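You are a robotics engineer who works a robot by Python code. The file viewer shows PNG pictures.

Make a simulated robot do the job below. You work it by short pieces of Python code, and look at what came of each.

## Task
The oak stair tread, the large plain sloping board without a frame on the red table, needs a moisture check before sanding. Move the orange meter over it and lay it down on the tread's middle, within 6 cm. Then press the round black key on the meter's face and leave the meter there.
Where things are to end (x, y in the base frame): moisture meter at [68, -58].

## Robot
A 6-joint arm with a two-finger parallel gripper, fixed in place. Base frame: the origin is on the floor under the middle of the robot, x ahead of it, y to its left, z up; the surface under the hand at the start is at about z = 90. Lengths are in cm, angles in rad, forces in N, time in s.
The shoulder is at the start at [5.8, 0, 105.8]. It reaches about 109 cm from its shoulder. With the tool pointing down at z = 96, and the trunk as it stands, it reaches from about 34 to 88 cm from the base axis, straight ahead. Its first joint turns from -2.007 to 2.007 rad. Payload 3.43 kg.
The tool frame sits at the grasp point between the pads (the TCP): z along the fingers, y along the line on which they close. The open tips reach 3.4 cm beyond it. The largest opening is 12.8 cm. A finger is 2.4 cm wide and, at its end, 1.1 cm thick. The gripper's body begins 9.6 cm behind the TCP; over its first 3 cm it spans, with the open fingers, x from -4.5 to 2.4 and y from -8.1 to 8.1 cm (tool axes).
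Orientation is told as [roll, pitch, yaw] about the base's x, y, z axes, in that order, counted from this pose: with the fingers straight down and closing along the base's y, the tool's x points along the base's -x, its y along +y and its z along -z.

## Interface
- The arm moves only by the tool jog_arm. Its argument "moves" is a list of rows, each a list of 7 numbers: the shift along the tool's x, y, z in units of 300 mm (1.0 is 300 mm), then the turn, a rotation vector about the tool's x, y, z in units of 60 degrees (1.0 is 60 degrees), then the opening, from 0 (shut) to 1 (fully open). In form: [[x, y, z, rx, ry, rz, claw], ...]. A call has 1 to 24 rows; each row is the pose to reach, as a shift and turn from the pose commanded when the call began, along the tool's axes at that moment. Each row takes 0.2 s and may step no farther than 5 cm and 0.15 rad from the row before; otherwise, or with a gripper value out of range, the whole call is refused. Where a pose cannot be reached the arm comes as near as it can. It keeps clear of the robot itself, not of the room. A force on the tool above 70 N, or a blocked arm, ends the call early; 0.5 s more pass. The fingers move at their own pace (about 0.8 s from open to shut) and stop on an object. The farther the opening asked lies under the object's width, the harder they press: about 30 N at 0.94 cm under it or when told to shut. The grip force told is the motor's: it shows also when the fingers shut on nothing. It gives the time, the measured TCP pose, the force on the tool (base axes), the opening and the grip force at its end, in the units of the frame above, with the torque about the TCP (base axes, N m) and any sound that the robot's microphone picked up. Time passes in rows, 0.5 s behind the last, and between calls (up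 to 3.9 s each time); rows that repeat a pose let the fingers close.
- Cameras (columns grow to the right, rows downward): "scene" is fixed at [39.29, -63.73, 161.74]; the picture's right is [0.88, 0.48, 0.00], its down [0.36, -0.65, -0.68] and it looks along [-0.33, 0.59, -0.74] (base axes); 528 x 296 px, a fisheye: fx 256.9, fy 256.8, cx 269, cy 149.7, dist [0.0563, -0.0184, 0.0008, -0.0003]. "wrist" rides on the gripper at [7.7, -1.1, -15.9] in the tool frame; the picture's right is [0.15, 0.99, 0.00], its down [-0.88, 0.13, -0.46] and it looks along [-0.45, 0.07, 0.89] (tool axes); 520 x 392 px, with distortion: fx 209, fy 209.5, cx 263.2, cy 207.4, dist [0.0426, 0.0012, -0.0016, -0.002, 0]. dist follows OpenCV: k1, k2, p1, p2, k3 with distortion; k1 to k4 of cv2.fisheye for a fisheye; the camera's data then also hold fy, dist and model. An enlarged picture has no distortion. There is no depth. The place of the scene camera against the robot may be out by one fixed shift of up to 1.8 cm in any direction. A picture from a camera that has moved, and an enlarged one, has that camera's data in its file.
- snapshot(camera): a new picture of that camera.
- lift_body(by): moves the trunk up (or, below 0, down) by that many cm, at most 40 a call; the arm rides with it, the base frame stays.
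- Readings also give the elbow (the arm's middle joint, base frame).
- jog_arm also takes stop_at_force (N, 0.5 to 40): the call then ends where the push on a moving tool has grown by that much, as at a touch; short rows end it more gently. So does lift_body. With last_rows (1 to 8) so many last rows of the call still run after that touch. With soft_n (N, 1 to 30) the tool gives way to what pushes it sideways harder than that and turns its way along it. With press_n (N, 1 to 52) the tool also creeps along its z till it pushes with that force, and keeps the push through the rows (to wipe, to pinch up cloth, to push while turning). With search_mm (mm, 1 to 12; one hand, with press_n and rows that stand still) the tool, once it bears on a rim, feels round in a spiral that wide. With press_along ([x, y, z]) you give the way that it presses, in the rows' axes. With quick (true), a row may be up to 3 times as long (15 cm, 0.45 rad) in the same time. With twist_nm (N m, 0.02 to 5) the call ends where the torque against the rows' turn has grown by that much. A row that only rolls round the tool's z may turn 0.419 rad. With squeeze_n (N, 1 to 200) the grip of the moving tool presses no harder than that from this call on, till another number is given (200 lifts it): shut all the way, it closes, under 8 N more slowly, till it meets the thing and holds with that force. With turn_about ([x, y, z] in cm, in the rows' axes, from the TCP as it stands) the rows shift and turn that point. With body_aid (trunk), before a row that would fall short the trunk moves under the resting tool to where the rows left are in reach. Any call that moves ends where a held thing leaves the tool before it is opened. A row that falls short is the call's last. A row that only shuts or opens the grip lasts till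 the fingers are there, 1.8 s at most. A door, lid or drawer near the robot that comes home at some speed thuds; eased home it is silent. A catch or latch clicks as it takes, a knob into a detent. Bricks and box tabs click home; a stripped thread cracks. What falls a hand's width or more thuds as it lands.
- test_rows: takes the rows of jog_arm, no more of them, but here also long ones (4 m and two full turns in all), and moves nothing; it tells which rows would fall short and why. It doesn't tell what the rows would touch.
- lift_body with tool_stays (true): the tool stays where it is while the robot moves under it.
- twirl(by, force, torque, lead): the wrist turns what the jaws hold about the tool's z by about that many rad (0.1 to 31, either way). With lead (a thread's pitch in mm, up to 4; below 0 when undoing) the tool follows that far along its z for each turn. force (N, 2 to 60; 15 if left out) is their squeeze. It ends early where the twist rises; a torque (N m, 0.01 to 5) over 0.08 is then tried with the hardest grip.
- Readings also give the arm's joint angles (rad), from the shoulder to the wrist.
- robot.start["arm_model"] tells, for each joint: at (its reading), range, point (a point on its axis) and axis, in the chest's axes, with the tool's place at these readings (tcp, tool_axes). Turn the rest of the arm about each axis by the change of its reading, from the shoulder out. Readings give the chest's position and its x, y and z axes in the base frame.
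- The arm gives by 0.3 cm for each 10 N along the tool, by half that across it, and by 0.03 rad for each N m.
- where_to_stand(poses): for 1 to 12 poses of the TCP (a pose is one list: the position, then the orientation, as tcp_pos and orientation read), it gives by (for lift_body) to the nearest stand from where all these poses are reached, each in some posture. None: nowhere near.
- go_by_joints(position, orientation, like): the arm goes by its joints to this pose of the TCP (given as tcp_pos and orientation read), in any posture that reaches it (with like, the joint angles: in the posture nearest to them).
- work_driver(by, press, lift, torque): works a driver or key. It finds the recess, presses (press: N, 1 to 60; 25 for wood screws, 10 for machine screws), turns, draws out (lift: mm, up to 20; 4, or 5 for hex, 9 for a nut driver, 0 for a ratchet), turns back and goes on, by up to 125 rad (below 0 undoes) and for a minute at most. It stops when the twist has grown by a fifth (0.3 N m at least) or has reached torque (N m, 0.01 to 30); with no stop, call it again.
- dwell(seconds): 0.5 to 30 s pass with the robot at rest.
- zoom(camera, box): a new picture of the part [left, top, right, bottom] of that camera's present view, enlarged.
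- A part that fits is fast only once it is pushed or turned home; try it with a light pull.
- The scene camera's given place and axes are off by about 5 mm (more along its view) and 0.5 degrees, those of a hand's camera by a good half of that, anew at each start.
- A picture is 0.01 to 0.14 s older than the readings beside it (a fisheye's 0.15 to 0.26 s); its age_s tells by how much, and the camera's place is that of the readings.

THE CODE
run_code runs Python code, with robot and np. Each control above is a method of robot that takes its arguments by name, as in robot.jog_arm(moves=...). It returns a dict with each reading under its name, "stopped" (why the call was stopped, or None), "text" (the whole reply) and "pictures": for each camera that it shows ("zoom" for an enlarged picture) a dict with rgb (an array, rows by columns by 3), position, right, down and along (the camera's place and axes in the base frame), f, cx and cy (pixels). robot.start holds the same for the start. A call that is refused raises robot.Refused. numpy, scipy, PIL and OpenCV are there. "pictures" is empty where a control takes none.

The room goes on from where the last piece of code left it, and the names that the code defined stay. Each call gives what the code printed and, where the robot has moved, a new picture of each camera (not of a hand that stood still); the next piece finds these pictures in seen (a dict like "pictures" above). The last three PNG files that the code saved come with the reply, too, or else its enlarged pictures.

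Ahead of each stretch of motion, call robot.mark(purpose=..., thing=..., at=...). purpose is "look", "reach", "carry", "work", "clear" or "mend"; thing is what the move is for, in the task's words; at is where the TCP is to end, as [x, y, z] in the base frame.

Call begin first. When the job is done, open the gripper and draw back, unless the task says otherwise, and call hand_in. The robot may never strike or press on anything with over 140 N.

Request:
begin()

```text
The code runs in /workdir/runs/start0.
time: 0.0
tcp_pos: [30.04, -33.24, 121.54]
orientation: [0.0, 0.001, -0.002]
force: [-0.6, 0.8, 0.3]
torque: [-0.02, 0.0, 0.0]
grip_width: 12.8
gripper_force: 0.0
joint angles: [0.941, -0.122, 0.0, 1.82, 0.0, 1.443, -0.941]
elbow: [4.96, 0.74, 147.96]
trunk travel left (down, up): [-57.3, 21.7]
chest position: [5.82, 0.05, 105.86]
chest axes: [[1.0, 0.0002, 0.0], [-0.0002, 1.0, 0.0], [0.0, 0.0, 1.0]]
at 0 s; pictures: scene, wrist
```

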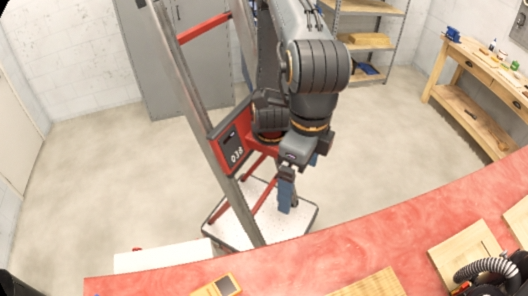

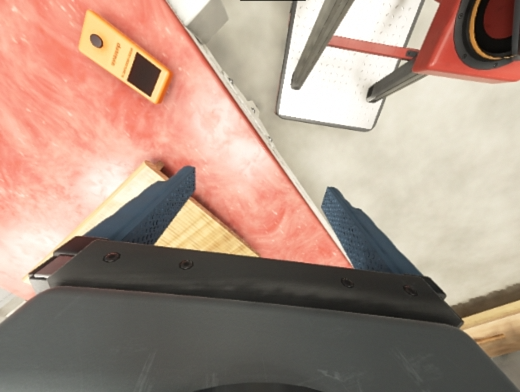

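```python
import pprint
s=robot.start
for k,v in s.items():
    if k!='pictures': print(k, v)
for c,p in s['pictures'].items():
    print(c,{k:(v if k!='rgb' else v.shape) for k,v in p.items()})
from PIL import Image
for c,p in s['pictures'].items():
    Image.fromarray(p['rgb']).resize((p['rgb'].shape[1]*3,p['rgb'].shape[0]*3),Image.BICUBIC).save(f'{c}0.png')
```

```text
stopped None
text time: 0.0
tcp_pos: [30.04, -33.24, 121.54]
orientation: [0.0, 0.001, -0.002]
force: [-0.6, 0.8, 0.3]
torque: [-0.02, 0.0, 0.0]
grip_width: 12.8
gripper_force: 0.0
joint angles: [0.941, -0.122, 0.0, 1.82, 0.0, 1.443, -0.941]
elbow: [4.96, 0.74, 147.96]
trunk travel left (down, up): [-57.3, 21.7]
chest position: [5.82, 0.05, 105.86]
chest axes: [[1.0, 0.0002, 0.0], [-0.0002, 1.0, 0.0], [0.0, 0.0, 1.0]]
time 0.0
tcp_pos [30.04, -33.24, 121.54]
orientation [0.0, 0.001, -0.002]
force [-0.6, 0.8, 0.3]
torque [-0.02, 0.0, 0.0]
grip_width 12.8
gripper_force 0.0
joint angles [0.941, -0.122, 0.0, 1.82, 0.0, 1.443, -0.941]
elbow [4.96, 0.74, 147.96]
trunk travel left (down, up) [-57.3, 21.7]
chest position [5.82, 0.05, 105.86]
chest axes [[1.0, 0.0002, 0.0], [-0.0002, 1.0, 0.0], [0.0, 0.0, 1.0]]
arm_model {'at': [0.94108, -0.12305, 0.0, 1.82055, 0.0, 1.44409, -0.94126], 'range': [[-1.95477, 1.95477], [-0.31416, 2.70526], [0.0, 0.0], [0.03491, 2.56563], [-2.86234, 2.86234], [-2.00713, 2.00713], [-3.00197, 3.00197]], 'point': [[0.0, 0.0, -9.99], [0.0, 0.0, 0.01], [-0.91, 1.25, 12.51], [-0.63, 0.88, 42.2], [7.52, -10.32, 44.57], [24.2, -33.22, 40.96], [24.2, -33.22, 33.96]], 'axis': [[0.0, 0.0, -1.0], [0.8082, 0.5889, 0.0], [0.0, 0.0, 0.0], [0.8082, 0.5889, 0.0], [0.5841, -0.8018, -0.1264], [0.8082, 0.5889, -0.0001], [-0.0001, -0.0001, -1.0]], 'slides': [False, False, False, False, False, False, False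], 'tcp': [24.2, -33.22, 15.86], 'tool_axes': [[-1.0, -0.0002, 0.0001], [-0.0002, 1.0, -0.0001], [-0.0001, -0.0001, -1.0]]}
scene {'position': array([ 39.29, -63.73, 161.74]), 'right': array([0.8756, 0.4831, 0.    ]), 'down': array([ 0.3561, -0.6455, -0.6756]), 'along': array([-0.3264,  0.5916, -0.7372]), 'f': 256.9, 'cx': 269.0, 'cy': 149.7, 'fy': 256.8, 'dist': array([ 0.0563, -0.0184,  0.0008, -0.0003]), 'model': 'fisheye', 'age_s': 0.218, 'rgb': (296, 528, 3)}
wrist {'position': array([ 22.04, -34.37, 137.61]), 'right': array([-0.145 ,  0.9895, -0.002 ]), 'down': array([0.8805, 0.1299, 0.4559]), 'along': array([ 0.4513,  0.0643, -0.89  ]), 'f': 209.0, 'cx': 263.2, 'cy': 207.4, 'fy': 209.5, 'dist': array([ 0.0426,  0.0012, -0.0016, -0.002 ,  0.    ]), 'model': 'radial', 'age_s': 0.018, 'rgb': (392, 520, 3)}
at 0 s; pictures: scene0.png, wrist0.png
```

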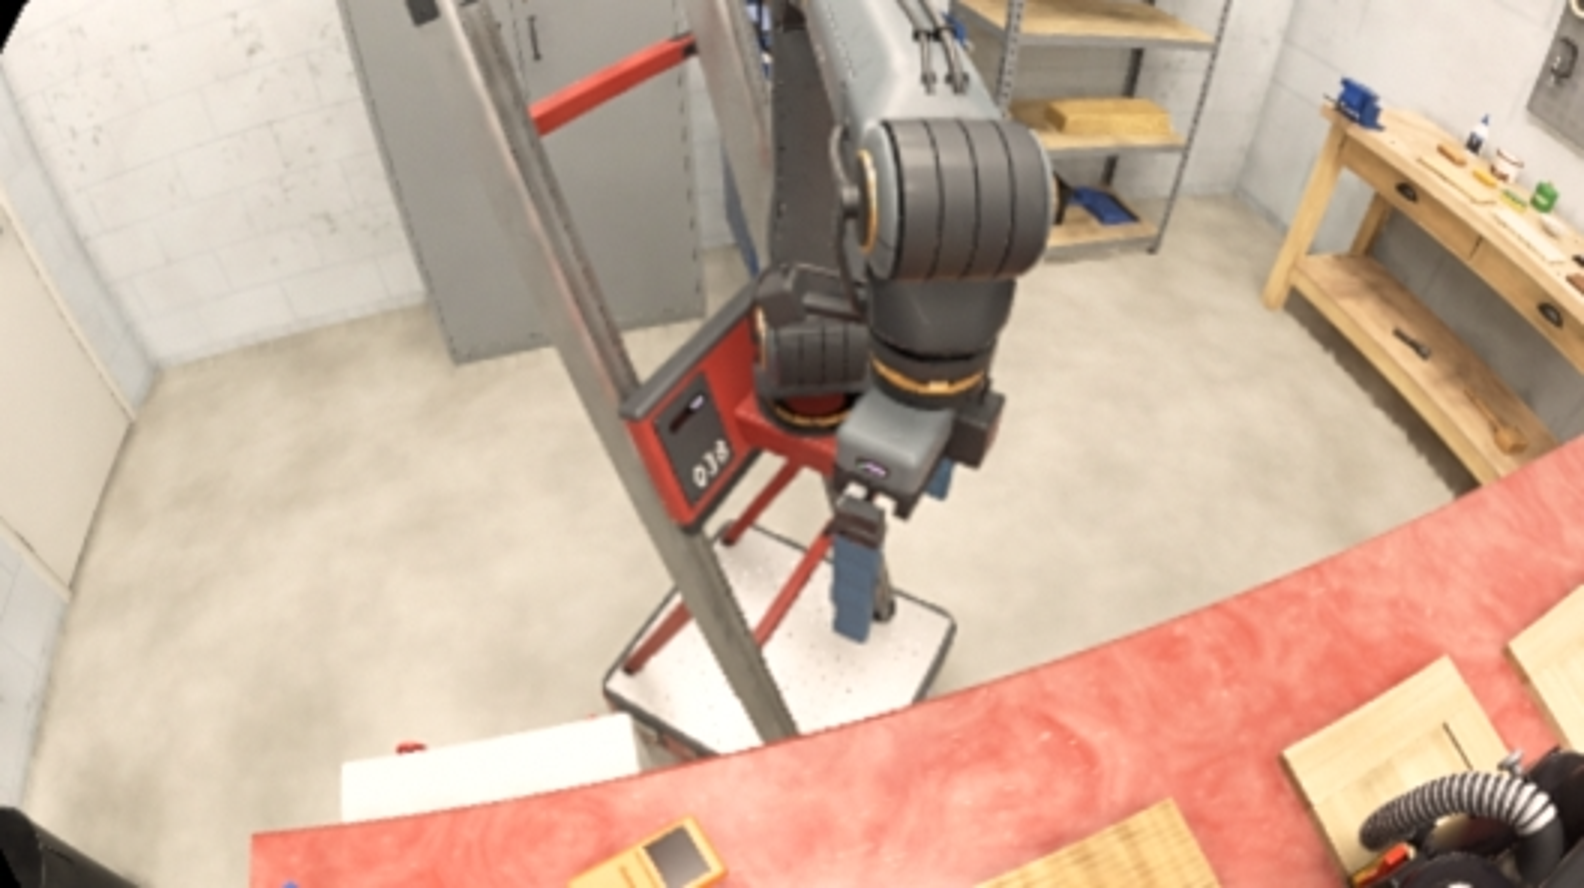

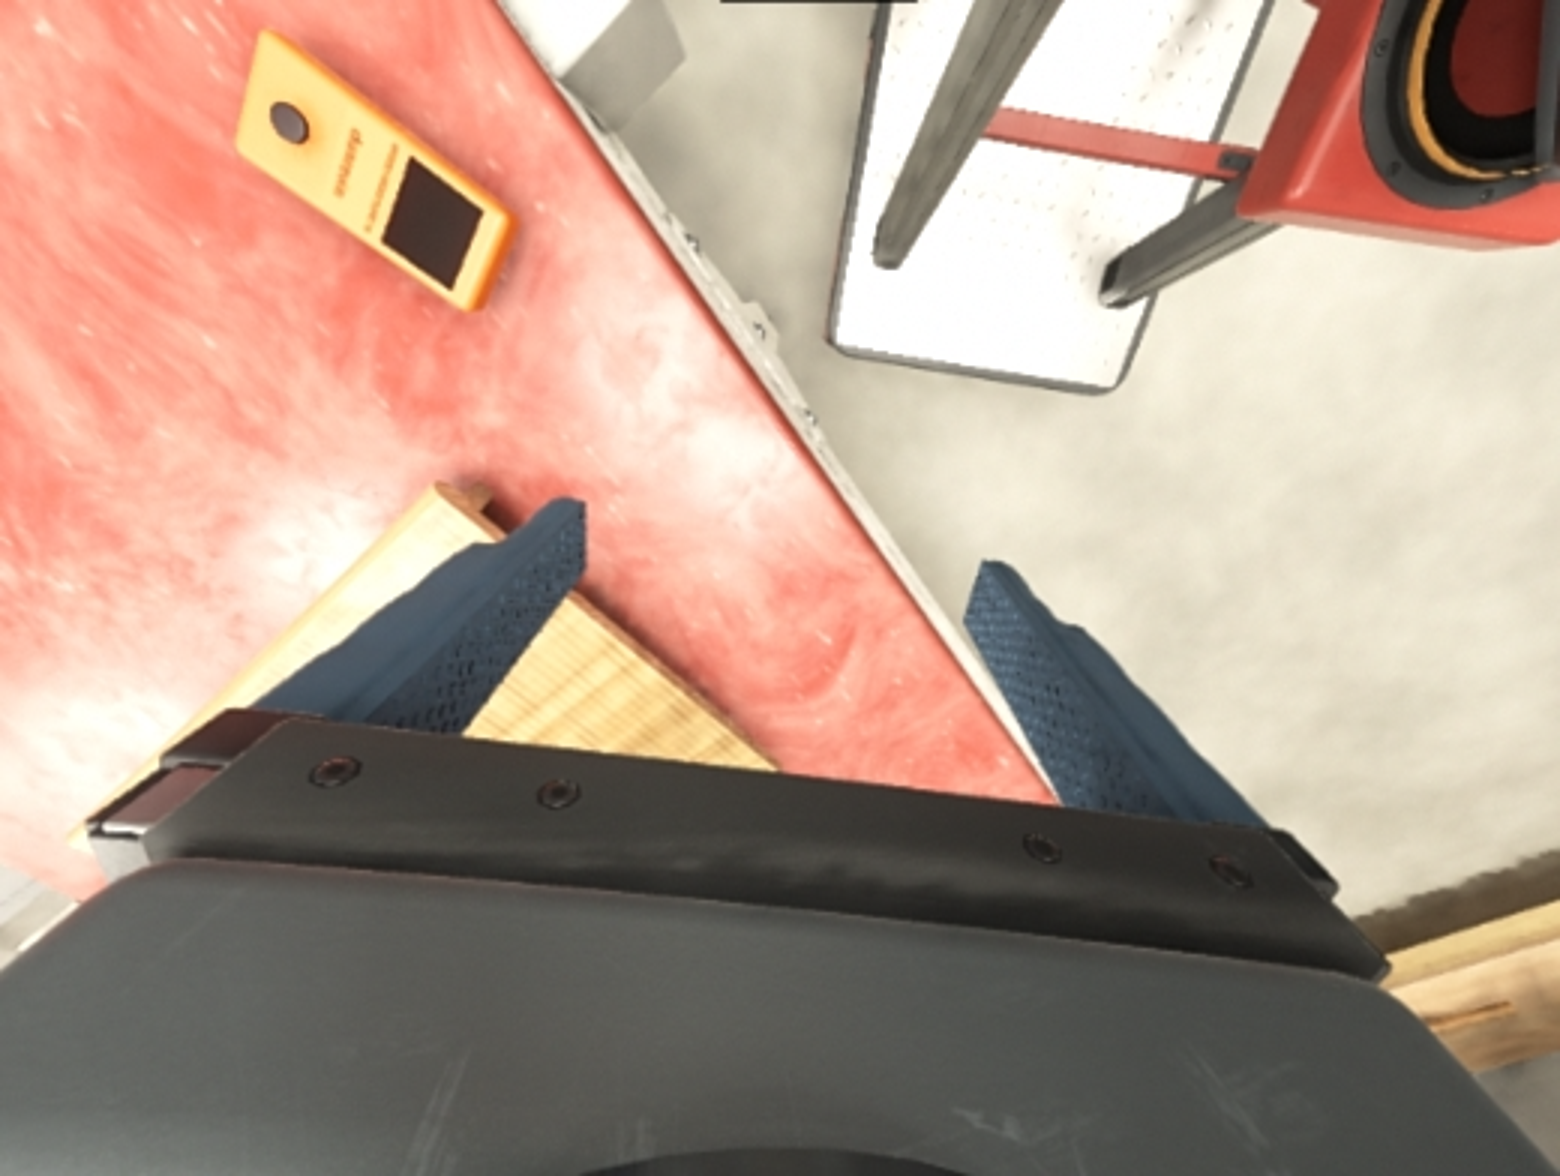

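```python
import cv2
from scipy.spatial.transform import Rotation as Rot
def ray(p,u,v):
    K=np.array([[p['f'],0,p['cx']],[0,p.get('fy',p['f']),p['cy']],[0,0,1.]])
    pt=np.array([[[u,v]]],float)
    m=p.get('model')
    if m=='fisheye': x,y=cv2.fisheye.undistortPoints(pt,K,np.array(p['dist'],float))[0,0]
    elif m is not None and p.get('dist') is not None: x,y=cv2.undistortPoints(pt,K,np.array(p['dist'],float))[0,0]
    else: x,y=(u-p['cx'])/K[0,0],(v-p['cy'])/K[1,1]
    d=x*np.array(p['right'])+y*np.array(p['down'])+np.array(p['along'])
    return np.array(p['position'],float),d/np.linalg.norm(d)
def onz(p,u,v,z):
    o,d=ray(p,u,v); return o+d*(z-o[2])/d[2]
def proj(p,X):
    X=np.atleast_2d(np.array(X,float))-p['position']
    c=np.stack([X@p['right'],X@p['down'],X@p['along']],1)
    K=np.array([[p['f'],0,p['cx']],[0,p.get('fy',p['f']),p['cy']],[0,0,1.]])
    m=p.get('model')
    if m=='fisheye': return cv2.fisheye.projectPoints(c[None],np.zeros(3),np.zeros(3),K,np.array(p['dist'],float))[0][0]
    d=np.array(p['dist'],float) if (m is not None and p.get('dist') is not None) else np.zeros(5)
    return cv2.projectPoints(c,np.zeros(3),np.zeros(3),K,d)[0][:,0]
def tri(*rays):
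    A=np.zeros((3,3));b=np.zeros(3)
    for o,d in rays:
        M=np.eye(3)-np.outer(d,d);A+=M;b+=M@o
    X=np.linalg.solve(A,b)
    return X,[float(np.linalg.norm(np.cross(X-o,d))) for o,d in rays]
def zoom(cam,box,name):
    r=robot.zoom(camera=cam,box=box);p=r['pictures']['zoom']
    Image.fromarray(p['rgb']).save(name+'.png')
    print(name,{k:(v if k!='rgb' else v.shape) for k,v in p.items()})
    return p
np.set_printoptions(precision=3,suppress=True)
W0=s['pictures']['wrist'];S0=s['pictures']['scene']
zw0=zoom('wrist',[65,0,185,115],'zw0')
zs0=zoom('scene',[175,246,265,296],'zs0')
zs1=zoom('scene',[310,176,528,296],'zs1')
```

```text
zw0 {'position': array([ 22.04, -34.37, 137.61]), 'right': array([-0.145,  0.99 , -0.002]), 'down': array([0.88 , 0.13 , 0.456]), 'along': array([ 0.451,  0.064, -0.89 ]), 'f': 748.5, 'cx': 730.5, 'cy': 705.2, 'age_s': 0.018, 'rgb': (392, 520, 3)}
zs0 {'position': array([ 39.29, -63.73, 161.74]), 'right': array([0.876, 0.483, 0.   ]), 'down': array([ 0.356, -0.645, -0.676]), 'along': array([-0.326,  0.592, -0.737]), 'f': 1300.5, 'cx': 548.7, 'cy': -417.3, 'age_s': 0.218, 'rgb': (528, 528, 3)}
zs1 {'position': array([ 39.29, -63.73, 161.74]), 'right': array([0.876, 0.483, 0.   ]), 'down': array([ 0.356, -0.645, -0.676]), 'along': array([-0.326,  0.592, -0.737]), 'f': 330.6, 'cx': -53.5, 'cy': 82.5, 'age_s': 0.218, 'rgb': (528, 528, 3)}
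at 0 s; pictures: zw0.png, zs0.png, zs1.png
```

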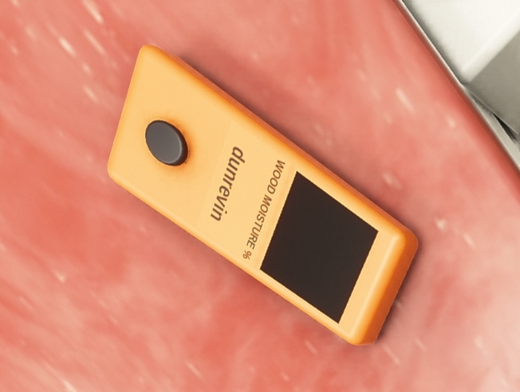

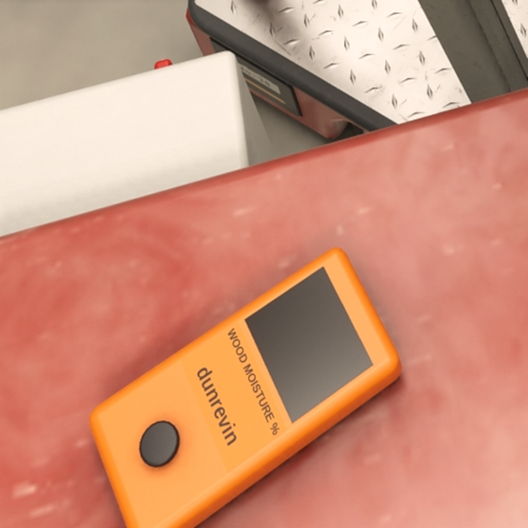

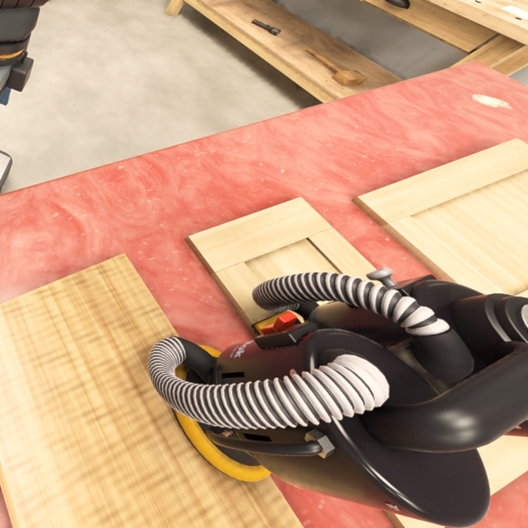

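```python
zs2=zoom('scene',[260,276,500,296],'zs2')
zs3=zoom('scene',[60,270,528,296],'zs3')
zw1=zoom('wrist',[0,130,280,330],'zw1')
```

```text
zs2 {'position': array([ 39.29, -63.73, 161.74]), 'right': array([0.876, 0.483, 0.   ]), 'down': array([ 0.356, -0.645, -0.676]), 'along': array([-0.326,  0.592, -0.737]), 'f': 370.0, 'cx': 14.0, 'cy': 3.3, 'age_s': 0.218, 'rgb': (528, 528, 3)}
zs3 {'position': array([ 39.29, -63.73, 161.74]), 'right': array([0.876, 0.483, 0.   ]), 'down': array([ 0.356, -0.645, -0.676]), 'along': array([-0.326,  0.592, -0.737]), 'f': 180.6, 'cx': 210.2, 'cy': 140.6, 'age_s': 0.218, 'rgb': (528, 528, 3)}
zw1 {'position': array([ 22.04, -34.37, 137.61]), 'right': array([-0.145,  0.99 , -0.002]), 'down': array([0.88 , 0.13 , 0.456]), 'along': array([ 0.451,  0.064, -0.89 ]), 'f': 413.1, 'cx': 486.7, 'cy': 151.9, 'age_s': 0.018, 'rgb': (392, 520, 3)}
at 0 s; pictures: zs2.png, zs3.png, zw1.png
```

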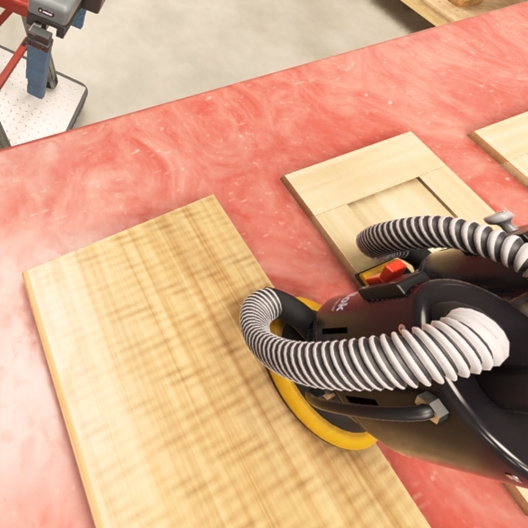

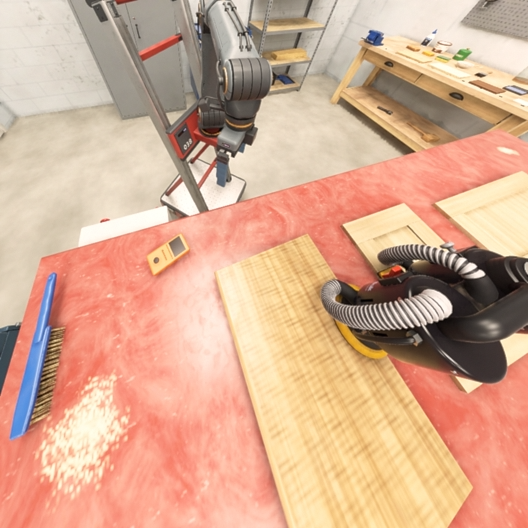

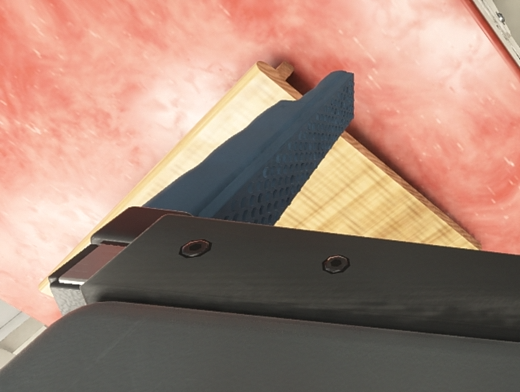

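```python
zs4=zoom('scene',[0,290,528,296],'zs4')
zs5=zoom('scene',[200,290,528,296],'zs5')
# display corners + key
pairs={'dispA':((296.5,171),(244,320)),'dispB':((378,231),(324.5,266)),'dispC':((338,323.5),(373,364)),'dispD':((260,268),(292,423)),'key':((165,142.5),(159,443))}
for k,(a,b) in pairs.items(): print(k,tri(ray(zw0,*a),ray(zs0,*b)))
print('treadA',tri(ray(zw1,258,62),ray(zs2,23,272)))
print('treadB',tri(ray(zw1,478,247),ray(zs2,214,194)))
```

```text
zs4 {'position': array([ 39.29, -63.73, 161.74]), 'right': array([0.876, 0.483, 0.   ]), 'down': array([ 0.356, -0.645, -0.676]), 'along': array([-0.326,  0.592, -0.737]), 'f': 135.3, 'cx': 289.9, 'cy': 237.7, 'age_s': 0.218, 'rgb': (528, 528, 3)}
zs5 {'position': array([ 39.29, -63.73, 161.74]), 'right': array([0.876, 0.483, 0.   ]), 'down': array([ 0.356, -0.645, -0.676]), 'along': array([-0.326,  0.592, -0.737]), 'f': 256.1, 'cx': 77.4, 'cy': 58.2, 'age_s': 0.218, 'rgb': (528, 528, 3)}
dispA (array([ 18.699, -56.799,  92.252]), [0.14430294189307644, 0.14430294189307846])
dispB (array([ 20.677, -52.994,  92.149]), [0.12376122160366732, 0.12376122160366355])
dispC (array([ 25.243, -55.346,  92.392]), [0.050807757317451234, 0.05080775731745427])
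dispD (array([ 23.263, -59.102,  92.405]), [0.134504053825093, 0.1345040538250908])
key (array([ 18.556, -62.637,  92.895]), [0.19963639259921237, 0.19963639259922106])
treadA (array([ 36.734, -56.43 ,  94.985]), [0.03310552654949578, 0.03310552654951222])
treadB (array([ 60.689, -30.052,  91.44 ]), [0.004317519680867176, 0.004317519680864079])
at 0 s; pictures: zs4.png, zs5.png
```

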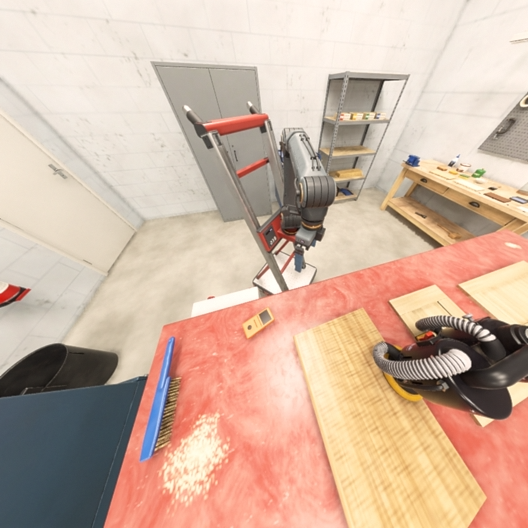

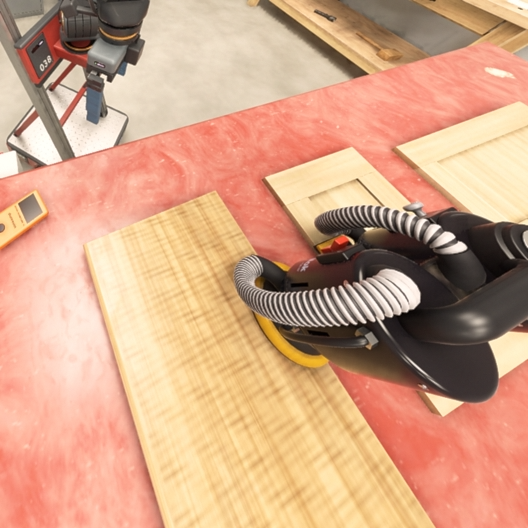

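```python
zs6=zoom('scene',[400,290,528,296],'zs6')
zs7=zoom('scene',[320,294,528,296],'zs7')
im=Image.fromarray(zs3['rgb']).resize((1584,1584),Image.BICUBIC);im.save('zs3b.png')
print(proj(zs3,[68,-58,93.3]),proj(zs2,[68,-58,93.3]))
```

```text
zs6 {'position': array([ 39.29, -63.73, 161.74]), 'right': array([0.876, 0.483, 0.   ]), 'down': array([ 0.356, -0.645, -0.676]), 'along': array([-0.326,  0.592, -0.737]), 'f': 459.6, 'cx': -280.5, 'cy': -114.7, 'age_s': 0.218, 'rgb': (528, 528, 3)}
zs7 {'position': array([ 39.29, -63.73, 161.74]), 'right': array([0.876, 0.483, 0.   ]), 'down': array([ 0.356, -0.645, -0.676]), 'along': array([-0.326,  0.592, -0.737]), 'f': 343.5, 'cx': -76.2, 'cy': -14.4, 'age_s': 0.218, 'rgb': (528, 528, 3)}
[[323.526 354.865]] [[246.174 442.271]]
at 0 s; pictures: zs6.png, zs7.png, zs3b.png
```

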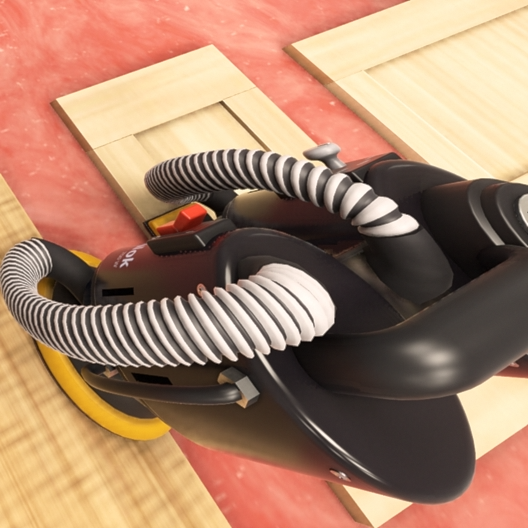

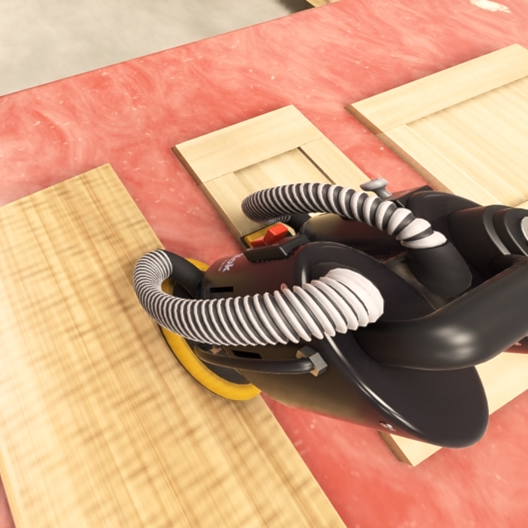

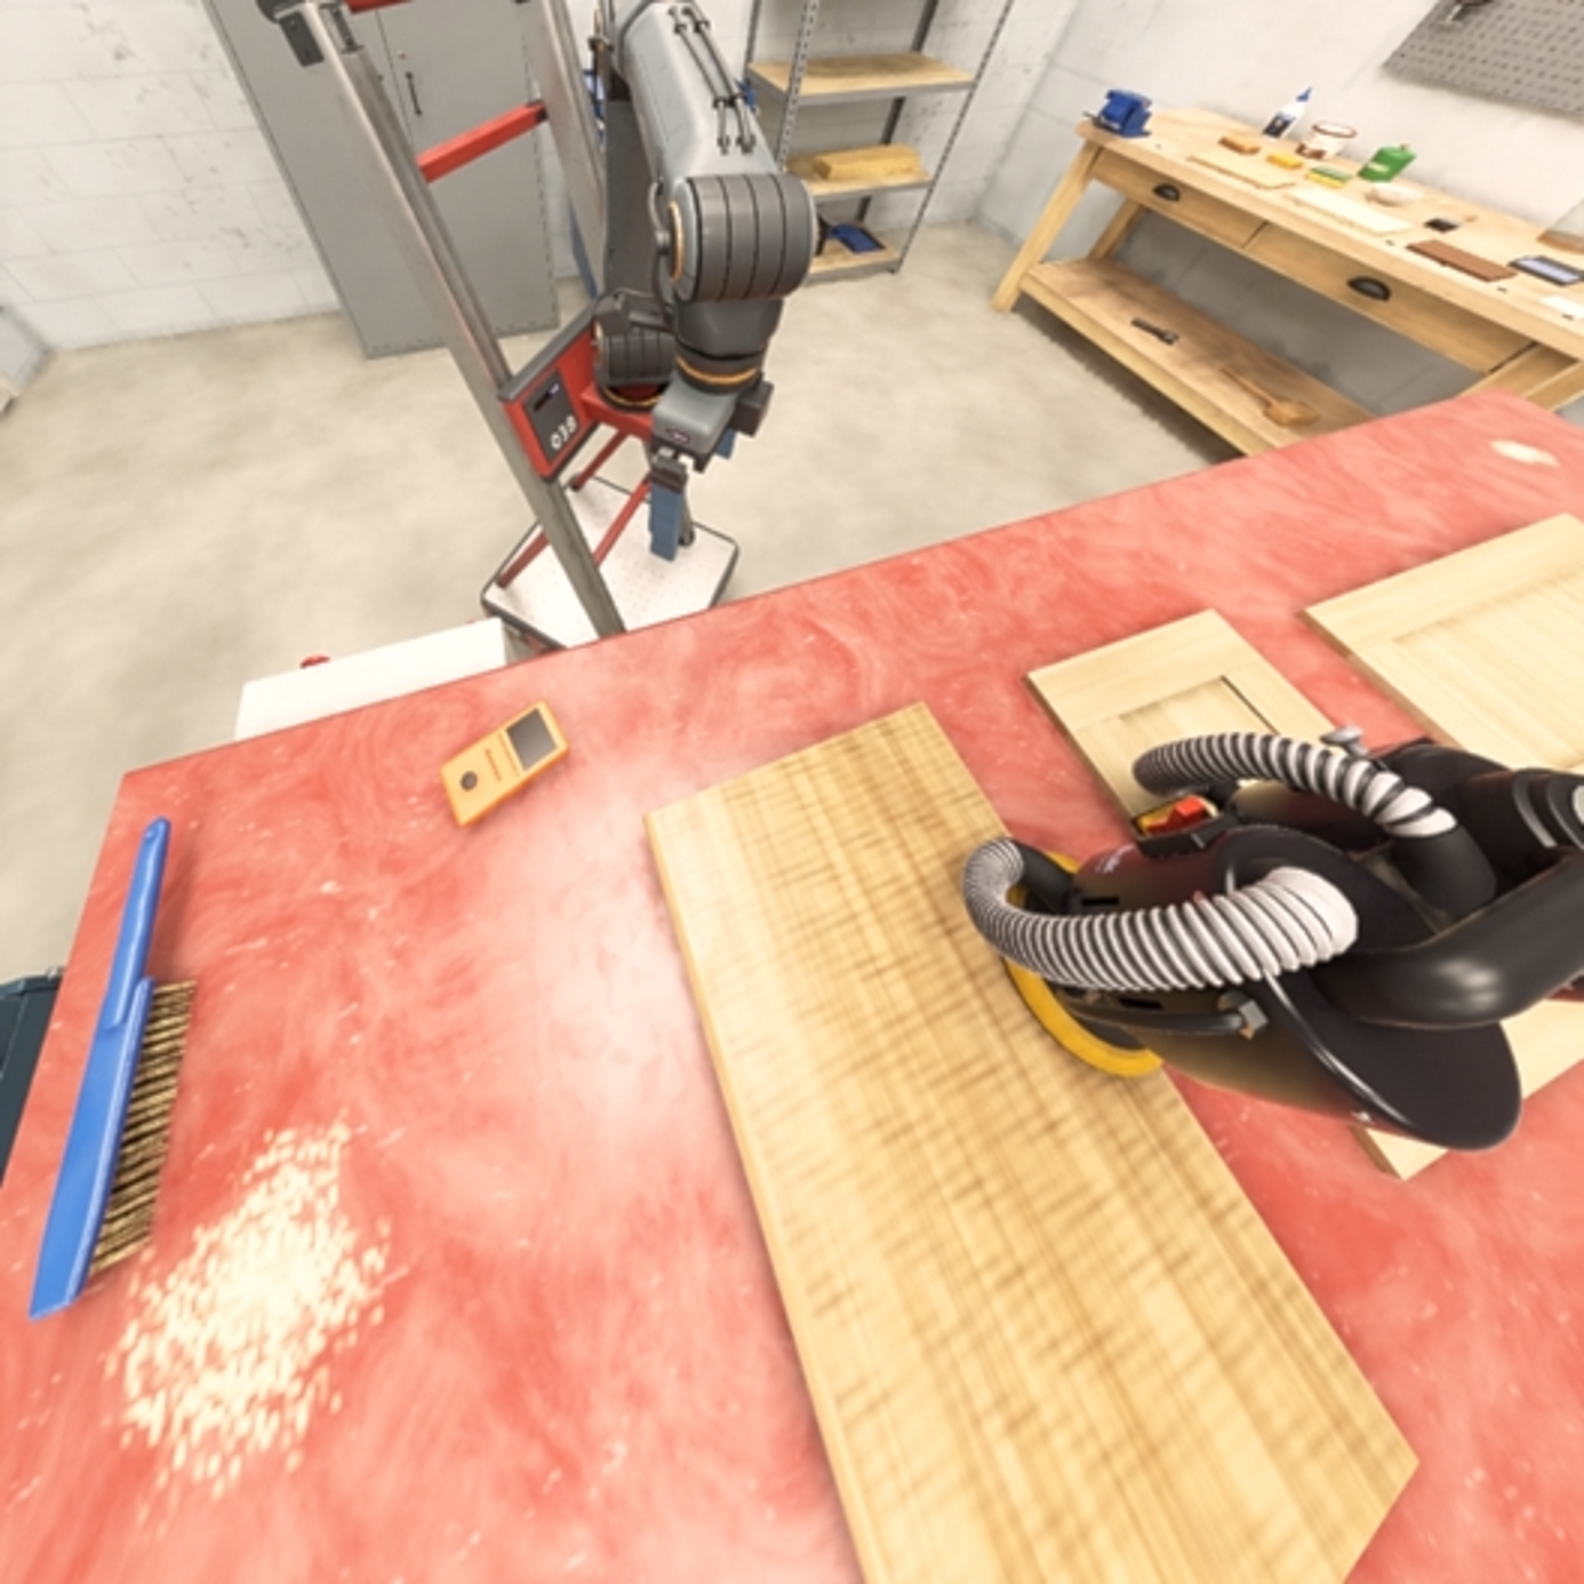

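```python
zw2=zoom('wrist',[0,150,20,392],'zw2')
zw3=zoom('wrist',[0,380,520,392],'zw3')
zs8=zoom('scene',[520,100,528,296],'zs8')
```

```text
zw2 {'position': array([ 22.04, -34.37, 137.61]), 'right': array([-0.145,  0.99 , -0.002]), 'down': array([0.88 , 0.13 , 0.456]), 'along': array([ 0.451,  0.064, -0.89 ]), 'f': 365.0, 'cx': 459.3, 'cy': 93.5, 'age_s': 0.018, 'rgb': (392, 520, 3)}
zw3 {'position': array([ 22.04, -34.37, 137.61]), 'right': array([-0.145,  0.99 , -0.002]), 'down': array([0.88 , 0.13 , 0.456]), 'along': array([ 0.451,  0.064, -0.89 ]), 'f': 226.3, 'cx': 261.1, 'cy': 177.0, 'age_s': 0.018, 'rgb': (392, 520, 3)}
zs8 {'position': array([ 39.29, -63.73, 161.74]), 'right': array([0.876, 0.483, 0.   ]), 'down': array([ 0.356, -0.645, -0.676]), 'along': array([-0.326,  0.592, -0.737]), 'f': 412.4, 'cx': -356.5, 'cy': 118.0, 'age_s': 0.218, 'rgb': (528, 528, 3)}
at 0 s; pictures: zw2.png, zw3.png, zs8.png
```

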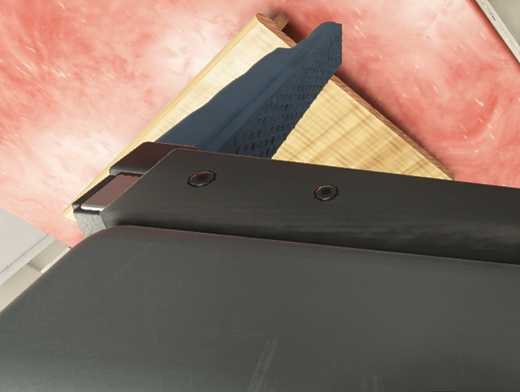

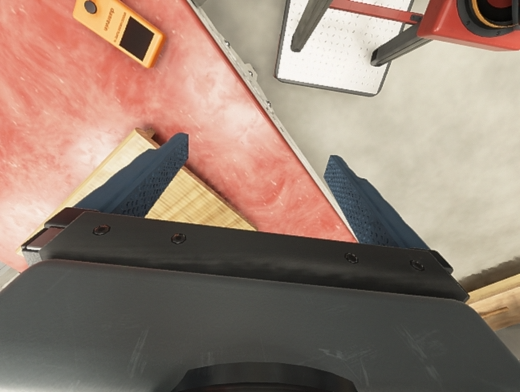

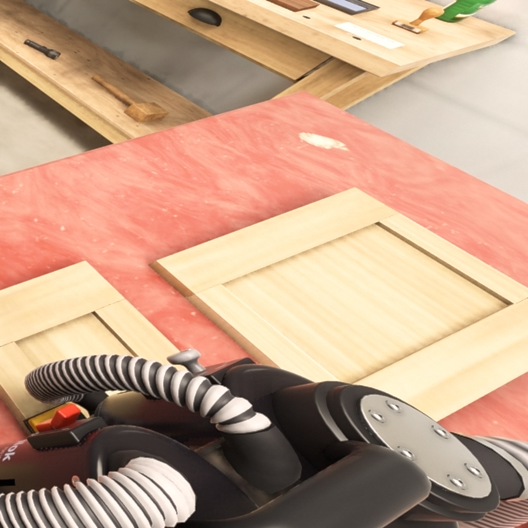

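```python
from scipy.spatial.transform import Slerp
R0=np.diag([-1.,1,-1])
def RfromO(o): return Rot.from_euler('xyz',o).as_matrix()@R0
def OfromR(R): return Rot.from_matrix(R@R0.T).as_euler('xyz')
def Ryt(yaw,tilt): return RfromO([0,-np.radians(tilt),np.radians(yaw)])
Rs=RfromO(s['orientation']);Ps=np.array(s['tcp_pos'])
camT={k:Rs.T@(W0[k]-(Ps if k=='position' else 0)) for k in ['position','right','down','along']}
def wcam(P,R):
    p=dict(W0)
    for k in camT: p[k]=R@camT[k]+(P if k=='position' else 0)
    return p
# meter outline on its face plane
for nm,p,pts in [('w',zw0,[(145,43),(106,170),(355,346),(412,234)]),('s',zs0,[(89,414),(337,246),(402,366)])]:
    print(nm,[onz(p,*q,92.0).round(2).tolist() for q in pts])
# pad circle for assumed heights
rim=[(40,347),(49,373),(66,398),(90,420),(115,434),(140,440),(160,437),(75,251),(92,256)]
from scipy.optimize import least_squares
for z in [100,110,115,120,125,130]:
    Q=np.array([onz(zs6,*q,z)[:2] for q in rim])
    f=least_squares(lambda c:np.linalg.norm(Q-c[:2],axis=1)-c[2],[*Q.mean(0)+[2,1],6]);print(z,f.x,np.abs(f.fun).max())
for P,y,t in [([29,-42,120],-45,35),([29,-42,120],-60,35),([29,-42,120],-70,40)]:
    c=wcam(np.array(P,float),Ryt(y,t));print(P,y,t,c['position'],proj(c,[onz(zs2,335,370,z) for z in (100,110,115,120,125)]).round().tolist())
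print(robot.where_to_stand(poses=[[20.5,-59,93.8,*OfromR(Ryt(-117.4,35))],[66.5,-56.5,97,*OfromR(Ryt(-42,35))],[70,-60,100,*OfromR(Ryt(-42,35))]])['text'])
print(robot.where_to_stand(poses=[[68,-58,97,*OfromR(Ryt(-42,0))]])['text'])
```

```text
w [[14.47, -63.49, 92.0], [19.89, -66.45, 92.0], [26.22, -54.73, 92.0], [20.44, -51.38, 92.0]]
s [[14.93, -63.24, 92.0], [20.77, -51.89, 92.0], [26.45, -54.69, 92.0]]
100 [ 72.328 -47.916   6.473] 0.27258285026513374
110 [ 66.977 -50.477   5.425] 0.22843272880277077
115 [ 64.301 -51.758   4.901] 0.20635766828407576
120 [ 61.626 -53.039   4.376] 0.18428260798816165
125 [ 58.95  -54.319   3.852] 0.16220761553823948
130 [ 56.274 -55.6     3.328] 0.1401324896275833
[29, -42, 120] -45 35 [ 17.033 -31.654 128.561] [[350.0, 215.0], [336.0, 244.0], [328.0, 261.0], [318.0, 281.0], [307.0, 305.0]]
[29, -42, 120] -60 35 [ 20.119 -28.909 128.561] [[398.0, 205.0], [383.0, 239.0], [374.0, 259.0], [364.0, 282.0], [353.0, 308.0]]
[29, -42, 120] -70 40 [ 22.292 -26.921 127.153] [[442.0, 183.0], [422.0, 223.0], [411.0, 246.0], [398.0, 270.0], [385.0, 298.0]]
by: 0.0
by: None
at 0 s; pictures: scene, wrist
```

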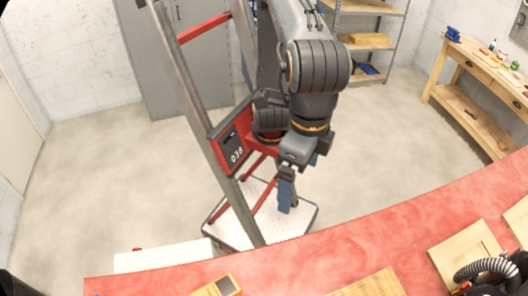

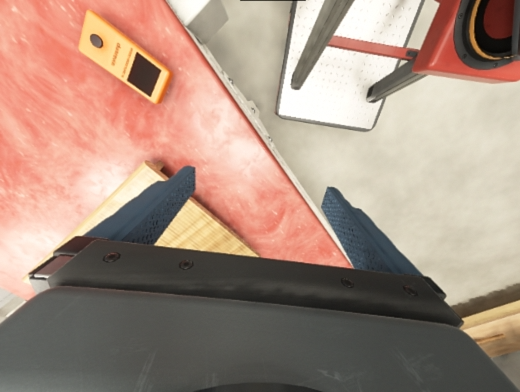

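```python
cur={'P':Ps.copy(),'R':Rs.copy(),'g':1.0}
def rows_from(poses):
    P0,Ra=cur['P'],cur['R'];out=[]
    for P,R,g in poses:
        out.append([*map(float,Ra.T@(P-P0)/30),*map(float,Rot.from_matrix(Ra.T@R).as_rotvec()/np.radians(60)),float(np.clip(g,0,1))])
    return out
def sample(fn,step=4.0,ang=0.13,ease=True):
    # fn(t)->(P,R,g), t in 0..1; evenly paced rows with soft ends
    ts=np.linspace(0,1,401);q=[fn(t) for t in ts]
    c=[0]
    for a,b in zip(q,q[1:]):
        c.append(c[-1]+max(np.linalg.norm(b[0]-a[0])/step,Rot.from_matrix(a[1].T@b[1]).magnitude()/ang,1e-9))
    L=c[-1]
    if ease:
        n=max(0,int(np.ceil(L-2.4)));w=np.array([.4,.8]+[1]*n+[.8,.4])
    else: w=np.ones(max(1,int(np.ceil(L))))
    u=np.cumsum(w)/w.sum()*L
    return [fn(float(np.interp(x,c,ts))) for x in u]
def line(P,R,g):
    P0,Ra,g0=cur['P'].copy(),cur['R'].copy(),cur['g'];P=np.array(P,float)
    rv=Rot.from_matrix(Ra.T@R).as_rotvec()
    return lambda t:(P0+(P-P0)*t,Ra@Rot.from_rotvec(rv*t).as_matrix(),g0+(g-g0)*t)
def run(poses,**kw):
    r=robot.jog_arm(moves=rows_from(poses),**kw);print(r['text'])
    if r['stopped']: cur.update(P=np.array(r['tcp_pos']),R=RfromO(r['orientation']),g=poses[-1][2])
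    else: cur.update(P=poses[-1][0].copy(),R=poses[-1][1].copy(),g=poses[-1][2])
    return r
for P,y,t in [([26,-46,114],-70,40),([26,-46,114],-65,40),([26,-46,117],-70,40)]:
    c=wcam(np.array(P,float),Ryt(y,t));print(P,y,t,c['position'],proj(c,[onz(zs2,335,370,z) for z in (100,110,115,120,125)]).round().tolist(),proj(c,[20.4,-59,92]))
ps=sample(line([26,-46,116],Ryt(-70,40),0.76));print(len(ps))
print(robot.test_rows(moves=rows_from(ps+[(np.array([22,-56,102.]),Ryt(-117.3,40),.76),(np.array([21.2,-57.5,94.]),Ryt(-117.3,40),.76)]))['text'])
```

```text
[26, -46, 114] -70 40 [ 19.292 -30.921 121.153] [[484.0, 205.0], [465.0, 253.0], [454.0, 280.0], [442.0, 311.0], [430.0, 345.0]] [[211.241 101.305]]
[26, -46, 114] -65 40 [ 18.004 -31.563 121.153] [[456.0, 211.0], [438.0, 255.0], [429.0, 280.0], [418.0, 308.0], [406.0, 340.0]] [[205.18   95.638]]
[26, -46, 117] -70 40 [ 19.292 -30.921 124.153] [[479.0, 192.0], [460.0, 237.0], [449.0, 262.0], [438.0, 291.0], [425.0, 322.0]] [[214.433  88.415]]
13
every row is in reach
at 0 s; pictures: scene, wrist
```

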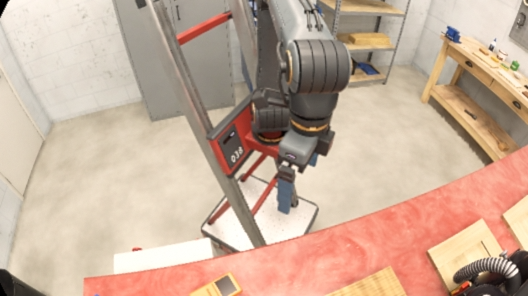

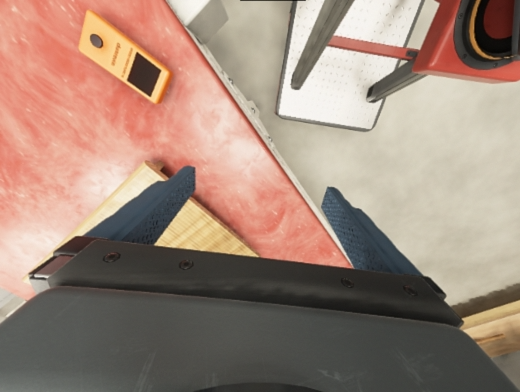

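```python
robot.mark(purpose='reach',thing='orange moisture meter',at=[26,-45,117])
r=run(sample(line([26,-45,117],Ryt(-66,40),0.76)))
```

```text
time: 2.8
tcp_pos: [26.12, -45.07, 117.17]
orientation: [0.007, -0.7, -1.149]
force: [-0.5, 0.5, -0.1]
torque: [-0.02, 0.04, -0.02]
grip_width: 9.69
gripper_force: 0.0
joint angles: [1.154, -0.278, 0.0, 2.21, 0.019, 0.51, -0.019]
elbow: [2.78, 7.17, 147.18]
joints allow a turn about the tool's z of: [2.967, -2.967]
trunk travel left (down, up): [-57.3, 21.7]
chest position: [5.82, 0.05, 105.86]
chest axes: [[1.0, 0.0, 0.0], [0.0, 1.0, 0.0], [0.0, 0.0, 1.0]]
at 3 s; pictures: scene, wrist
```

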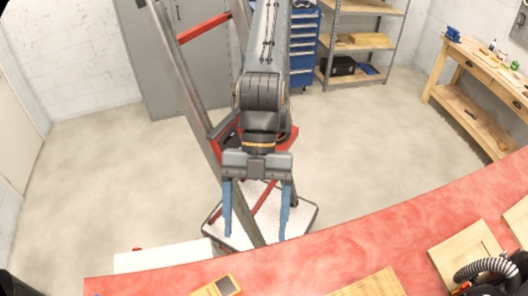

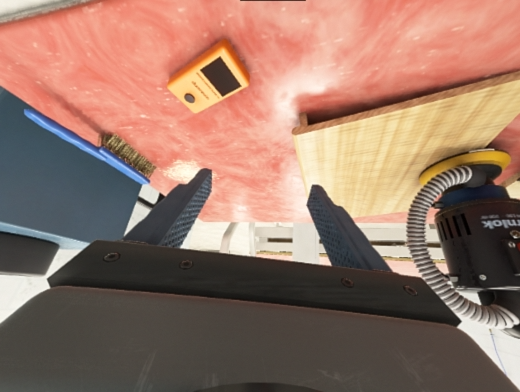

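```python
W1=seen['wrist']
za=zoom('wrist',[340,130,520,345],'za')
zb=zoom('wrist',[160,35,260,120],'zb')
zc=zoom('wrist',[280,60,520,230],'zc')
```

```text
za {'position': array([ 18.27, -30.82, 124.38]), 'right': array([ 0.856,  0.51 , -0.088]), 'down': array([ 0.27 , -0.294,  0.917]), 'along': array([ 0.442, -0.808, -0.389]), 'f': 387.8, 'cx': 31.9, 'cy': 141.5, 'age_s': 0.041, 'rgb': (392, 520, 3)}
zb {'position': array([ 18.27, -30.82, 124.38]), 'right': array([ 0.856,  0.51 , -0.088]), 'down': array([ 0.27 , -0.294,  0.917]), 'along': array([ 0.442, -0.808, -0.389]), 'f': 1005.3, 'cx': 509.5, 'cy': 801.9, 'age_s': 0.041, 'rgb': (392, 520, 3)}
zc {'position': array([ 18.27, -30.82, 124.38]), 'right': array([ 0.856,  0.51 , -0.088]), 'down': array([ 0.27 , -0.294,  0.917]), 'along': array([ 0.442, -0.808, -0.389]), 'f': 478.4, 'cx': -38.2, 'cy': 334.3, 'age_s': 0.041, 'rgb': (392, 520, 3)}
at 3 s; pictures: za.png, zb.png, zc.png
```

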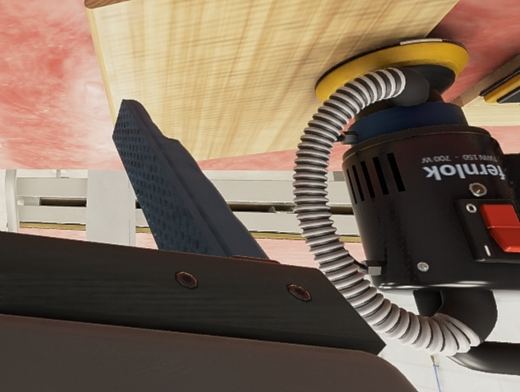

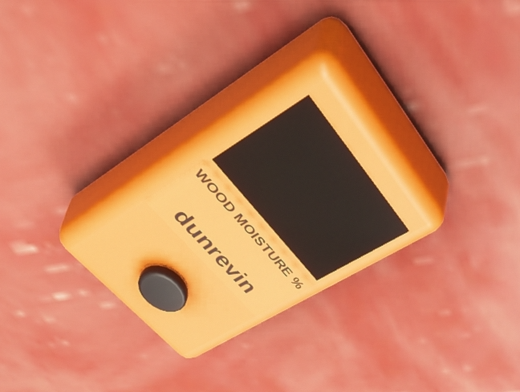

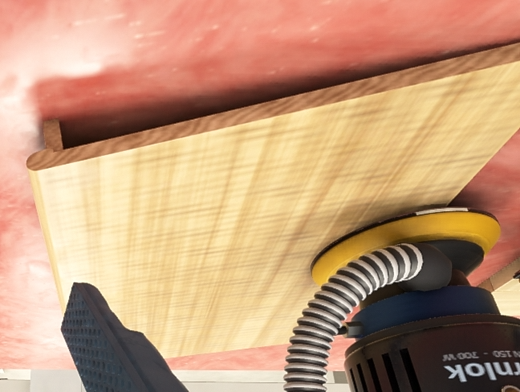

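```python
third={'dispA':(212.5,159),'dispB':(308.5,95),'dispC':(409,231),'dispD':(316.5,281),'key':(161.5,290.5)}
D={}
for k,(a,b) in pairs.items():
    X,e=tri(ray(zw0,*a),ray(zs0,*b),ray(zb,*third[k]));D[k]=X;print(k,X,np.round(e,2),tri(ray(zw0,*a),ray(zb,*third[k]))[0])
# pad
rimw=[(311,272),(322,252),(350,233),(385,220),(430,210),(470,210),(495,217),(501,230)]
def res(c):
    Q=np.array([onz(zs6,*q,c[3])[:2] for q in rim]+[onz(zc,*q,c[3])[:2] for q in rimw]);return np.linalg.norm(Q-c[:2],axis=1)-c[2]
f=least_squares(res,[71,-48,6,102]);print('pad',f.x,np.abs(f.fun).max())
print('nut',tri(ray(zs6,238,387),ray(za,376,270)))
print('switch',tri(ray(zs6,188,217),ray(za,505,228)))
print('hose low end',tri(ray(zs6,45,257),ray(za,402,82)))
print('hose high end',tri(ray(zs6,310,300),ray(za,470,335)))
# hose centre line via epipolar matching
hs=np.array([(45,257),(28,262),(18,280),(24,303),(50,325),(90,336),(140,335),(190,330),(240,320),(290,305),(310,300)],float)
hs=np.array([hs[i]+(hs[i+1]-hs[i])*t for i in range(len(hs)-1) for t in np.linspace(0,1,20)])
hose=[]
for q in [(402,82),(370,88),(340,105),(320,135),(312,175),(315,220),(333,262),(365,303),(400,325),(440,335)]:
    o=[tri(ray(za,*q),ray(zs6,*h)) for h in hs];i=np.argmin([x[1][0] for x in o]);hose.append(o[i][0]);print(q,hs[i].round(),o[i][0],round(o[i][1][0],2))
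print('treadA',tri(ray(zw1,258,62),ray(zs2,23,272),ray(zc,28,168)))
print('far corner low',tri(ray(zs3,473,487),ray(zs4,487,497)) if 0 else onz(zs3,473,487,91.45))
print('far corner high',onz(zw1,38,289,95))
print('meter bottom corner',onz(zb,332,16,90),onz(zb,324,55,92.2))
```

```text
dispA [ 18.751 -56.787  92.364] [0.18 0.12 0.07] [ 18.704 -56.616  92.664]
dispB [ 20.738 -52.987  92.306] [0.17 0.1  0.08] [ 20.683 -52.748  92.77 ]
dispC [ 25.314 -55.318  92.507] [0.12 0.02 0.13] [ 25.264 -55.093  92.862]
dispD [ 23.329 -59.076  92.573] [0.19 0.1  0.1 ] [ 23.24  -58.755  93.048]
key [ 18.568 -62.631  92.934] [0.2  0.2  0.01] [ 18.478 -62.623  93.005]
pad [ 76.484 -45.84    7.392  93.351] 0.5752289779796831
nut (array([ 71.397, -50.087, 117.285]), [0.6552982070372766, 0.6552982070372718])
switch (array([ 71.309, -39.586, 114.243]), [0.15822447804935116, 0.15822447804936188])
hose low end (array([ 68.311, -42.823,  98.654]), [0.713587119039951, 0.7135871190399552])
hose high end (array([ 72.151, -44.714, 122.843]), [0.7740327928660087, 0.7740327928659945])
(402, 82) [135. 335.] [ 78.734 -44.525  93.872] 0.03
(370, 88) [ 36. 260.] [ 66.731 -44.429  99.402] 0.0
(340, 105) [ 67. 330.] [ 70.193 -48.604  98.519] 0.0
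(320, 135) [ 18. 280.] [ 63.008 -48.534 104.754] 0.01
(312, 175) [ 21. 274.] [ 61.213 -49.277 109.546] 0.01
(315, 220) [ 33. 260.] [ 59.938 -49.236 114.408] 0.0
(333, 262) [145. 334.] [ 65.627 -50.836 117.508] 0.03
(365, 303) [208. 326.] [ 67.009 -49.478 121.208] 0.03
(400, 325) [264. 313.] [ 68.857 -47.764 122.951] 0.02
(440, 335) [310. 300.] [ 71.123 -45.811 123.477] 0.02
treadA (array([ 36.791, -56.364,  95.353]), [0.2121683128517754, 0.08994718759995382, 0.2233648663945946])
far corner low [ 95.671 -61.777  91.45 ]
far corner high [ 74.166 -90.335  95.   ]
meter bottom corner [ 20.775 -51.891  90.   ] [ 20.807 -51.694  92.2  ]
at 3 s; pictures: none, as the robot has not moved
```

```python
zd=zoom('wrist',[400,225,520,340],'zd')
ze=zoom('wrist',[400,140,520,240],'ze')
zf=zoom('scene',[210,165,305,250],'zf')
Pn=np.array(r['tcp_pos']);Rn=RfromO(r['orientation']);w=r['grip_width']/2
for sy in(-1,1):
    for x in (-1.2,1.2):
        for y in (w,w+1.1):
            X=Pn+Rn@np.array([x,sy*y,3.4]);print(x,round(sy*y,2),proj(zf,X).round(1),proj(W1,X).round(1))
```

```text
zd {'position': array([ 18.27, -30.82, 124.38]), 'right': array([ 0.856,  0.51 , -0.088]), 'down': array([ 0.27 , -0.294,  0.917]), 'along': array([ 0.442, -0.808, -0.389]), 'f': 732.7, 'cx': -401.1, 'cy': -59.9, 'age_s': 0.041, 'rgb': (392, 520, 3)}
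ze {'position': array([ 18.27, -30.82, 124.38]), 'right': array([ 0.856,  0.51 , -0.088]), 'down': array([ 0.27 , -0.294,  0.917]), 'along': array([ 0.442, -0.808, -0.389]), 'f': 836.0, 'cx': -496.2, 'cy': 263.0, 'age_s': 0.041, 'rgb': (392, 520, 3)}
zf {'position': array([ 39.29, -63.73, 161.74]), 'right': array([0.876, 0.483, 0.   ]), 'down': array([ 0.356, -0.645, -0.676]), 'along': array([-0.326,  0.592, -0.737]), 'f': 1350.8, 'cx': 329.0, 'cy': -56.5, 'age_s': 0.207, 'rgb': (528, 528, 3)}
-1.2 -4.84 [[114.5 414.4]] [[214.5 193.2]]
-1.2 -5.95 [[ 83.7 412.1]] [[203.3 191.7]]
1.2 -4.84 [[128.7 383.9]] [[215.4 170.1]]
1.2 -5.95 [[ 99.4 381.7]] [[203.7 168.4]]
-1.2 4.84 [[388.6 434.8]] [[308.6 205.8]]
-1.2 5.95 [[420.1 437.1]] [[319.  207.1]]
1.2 4.84 [[389.9 402.9]] [[314.6 184.1]]
1.2 5.95 [[419.9 405.1]] [[325.5 185.6]]
at 3 s; pictures: zd.png, ze.png, zf.png
```

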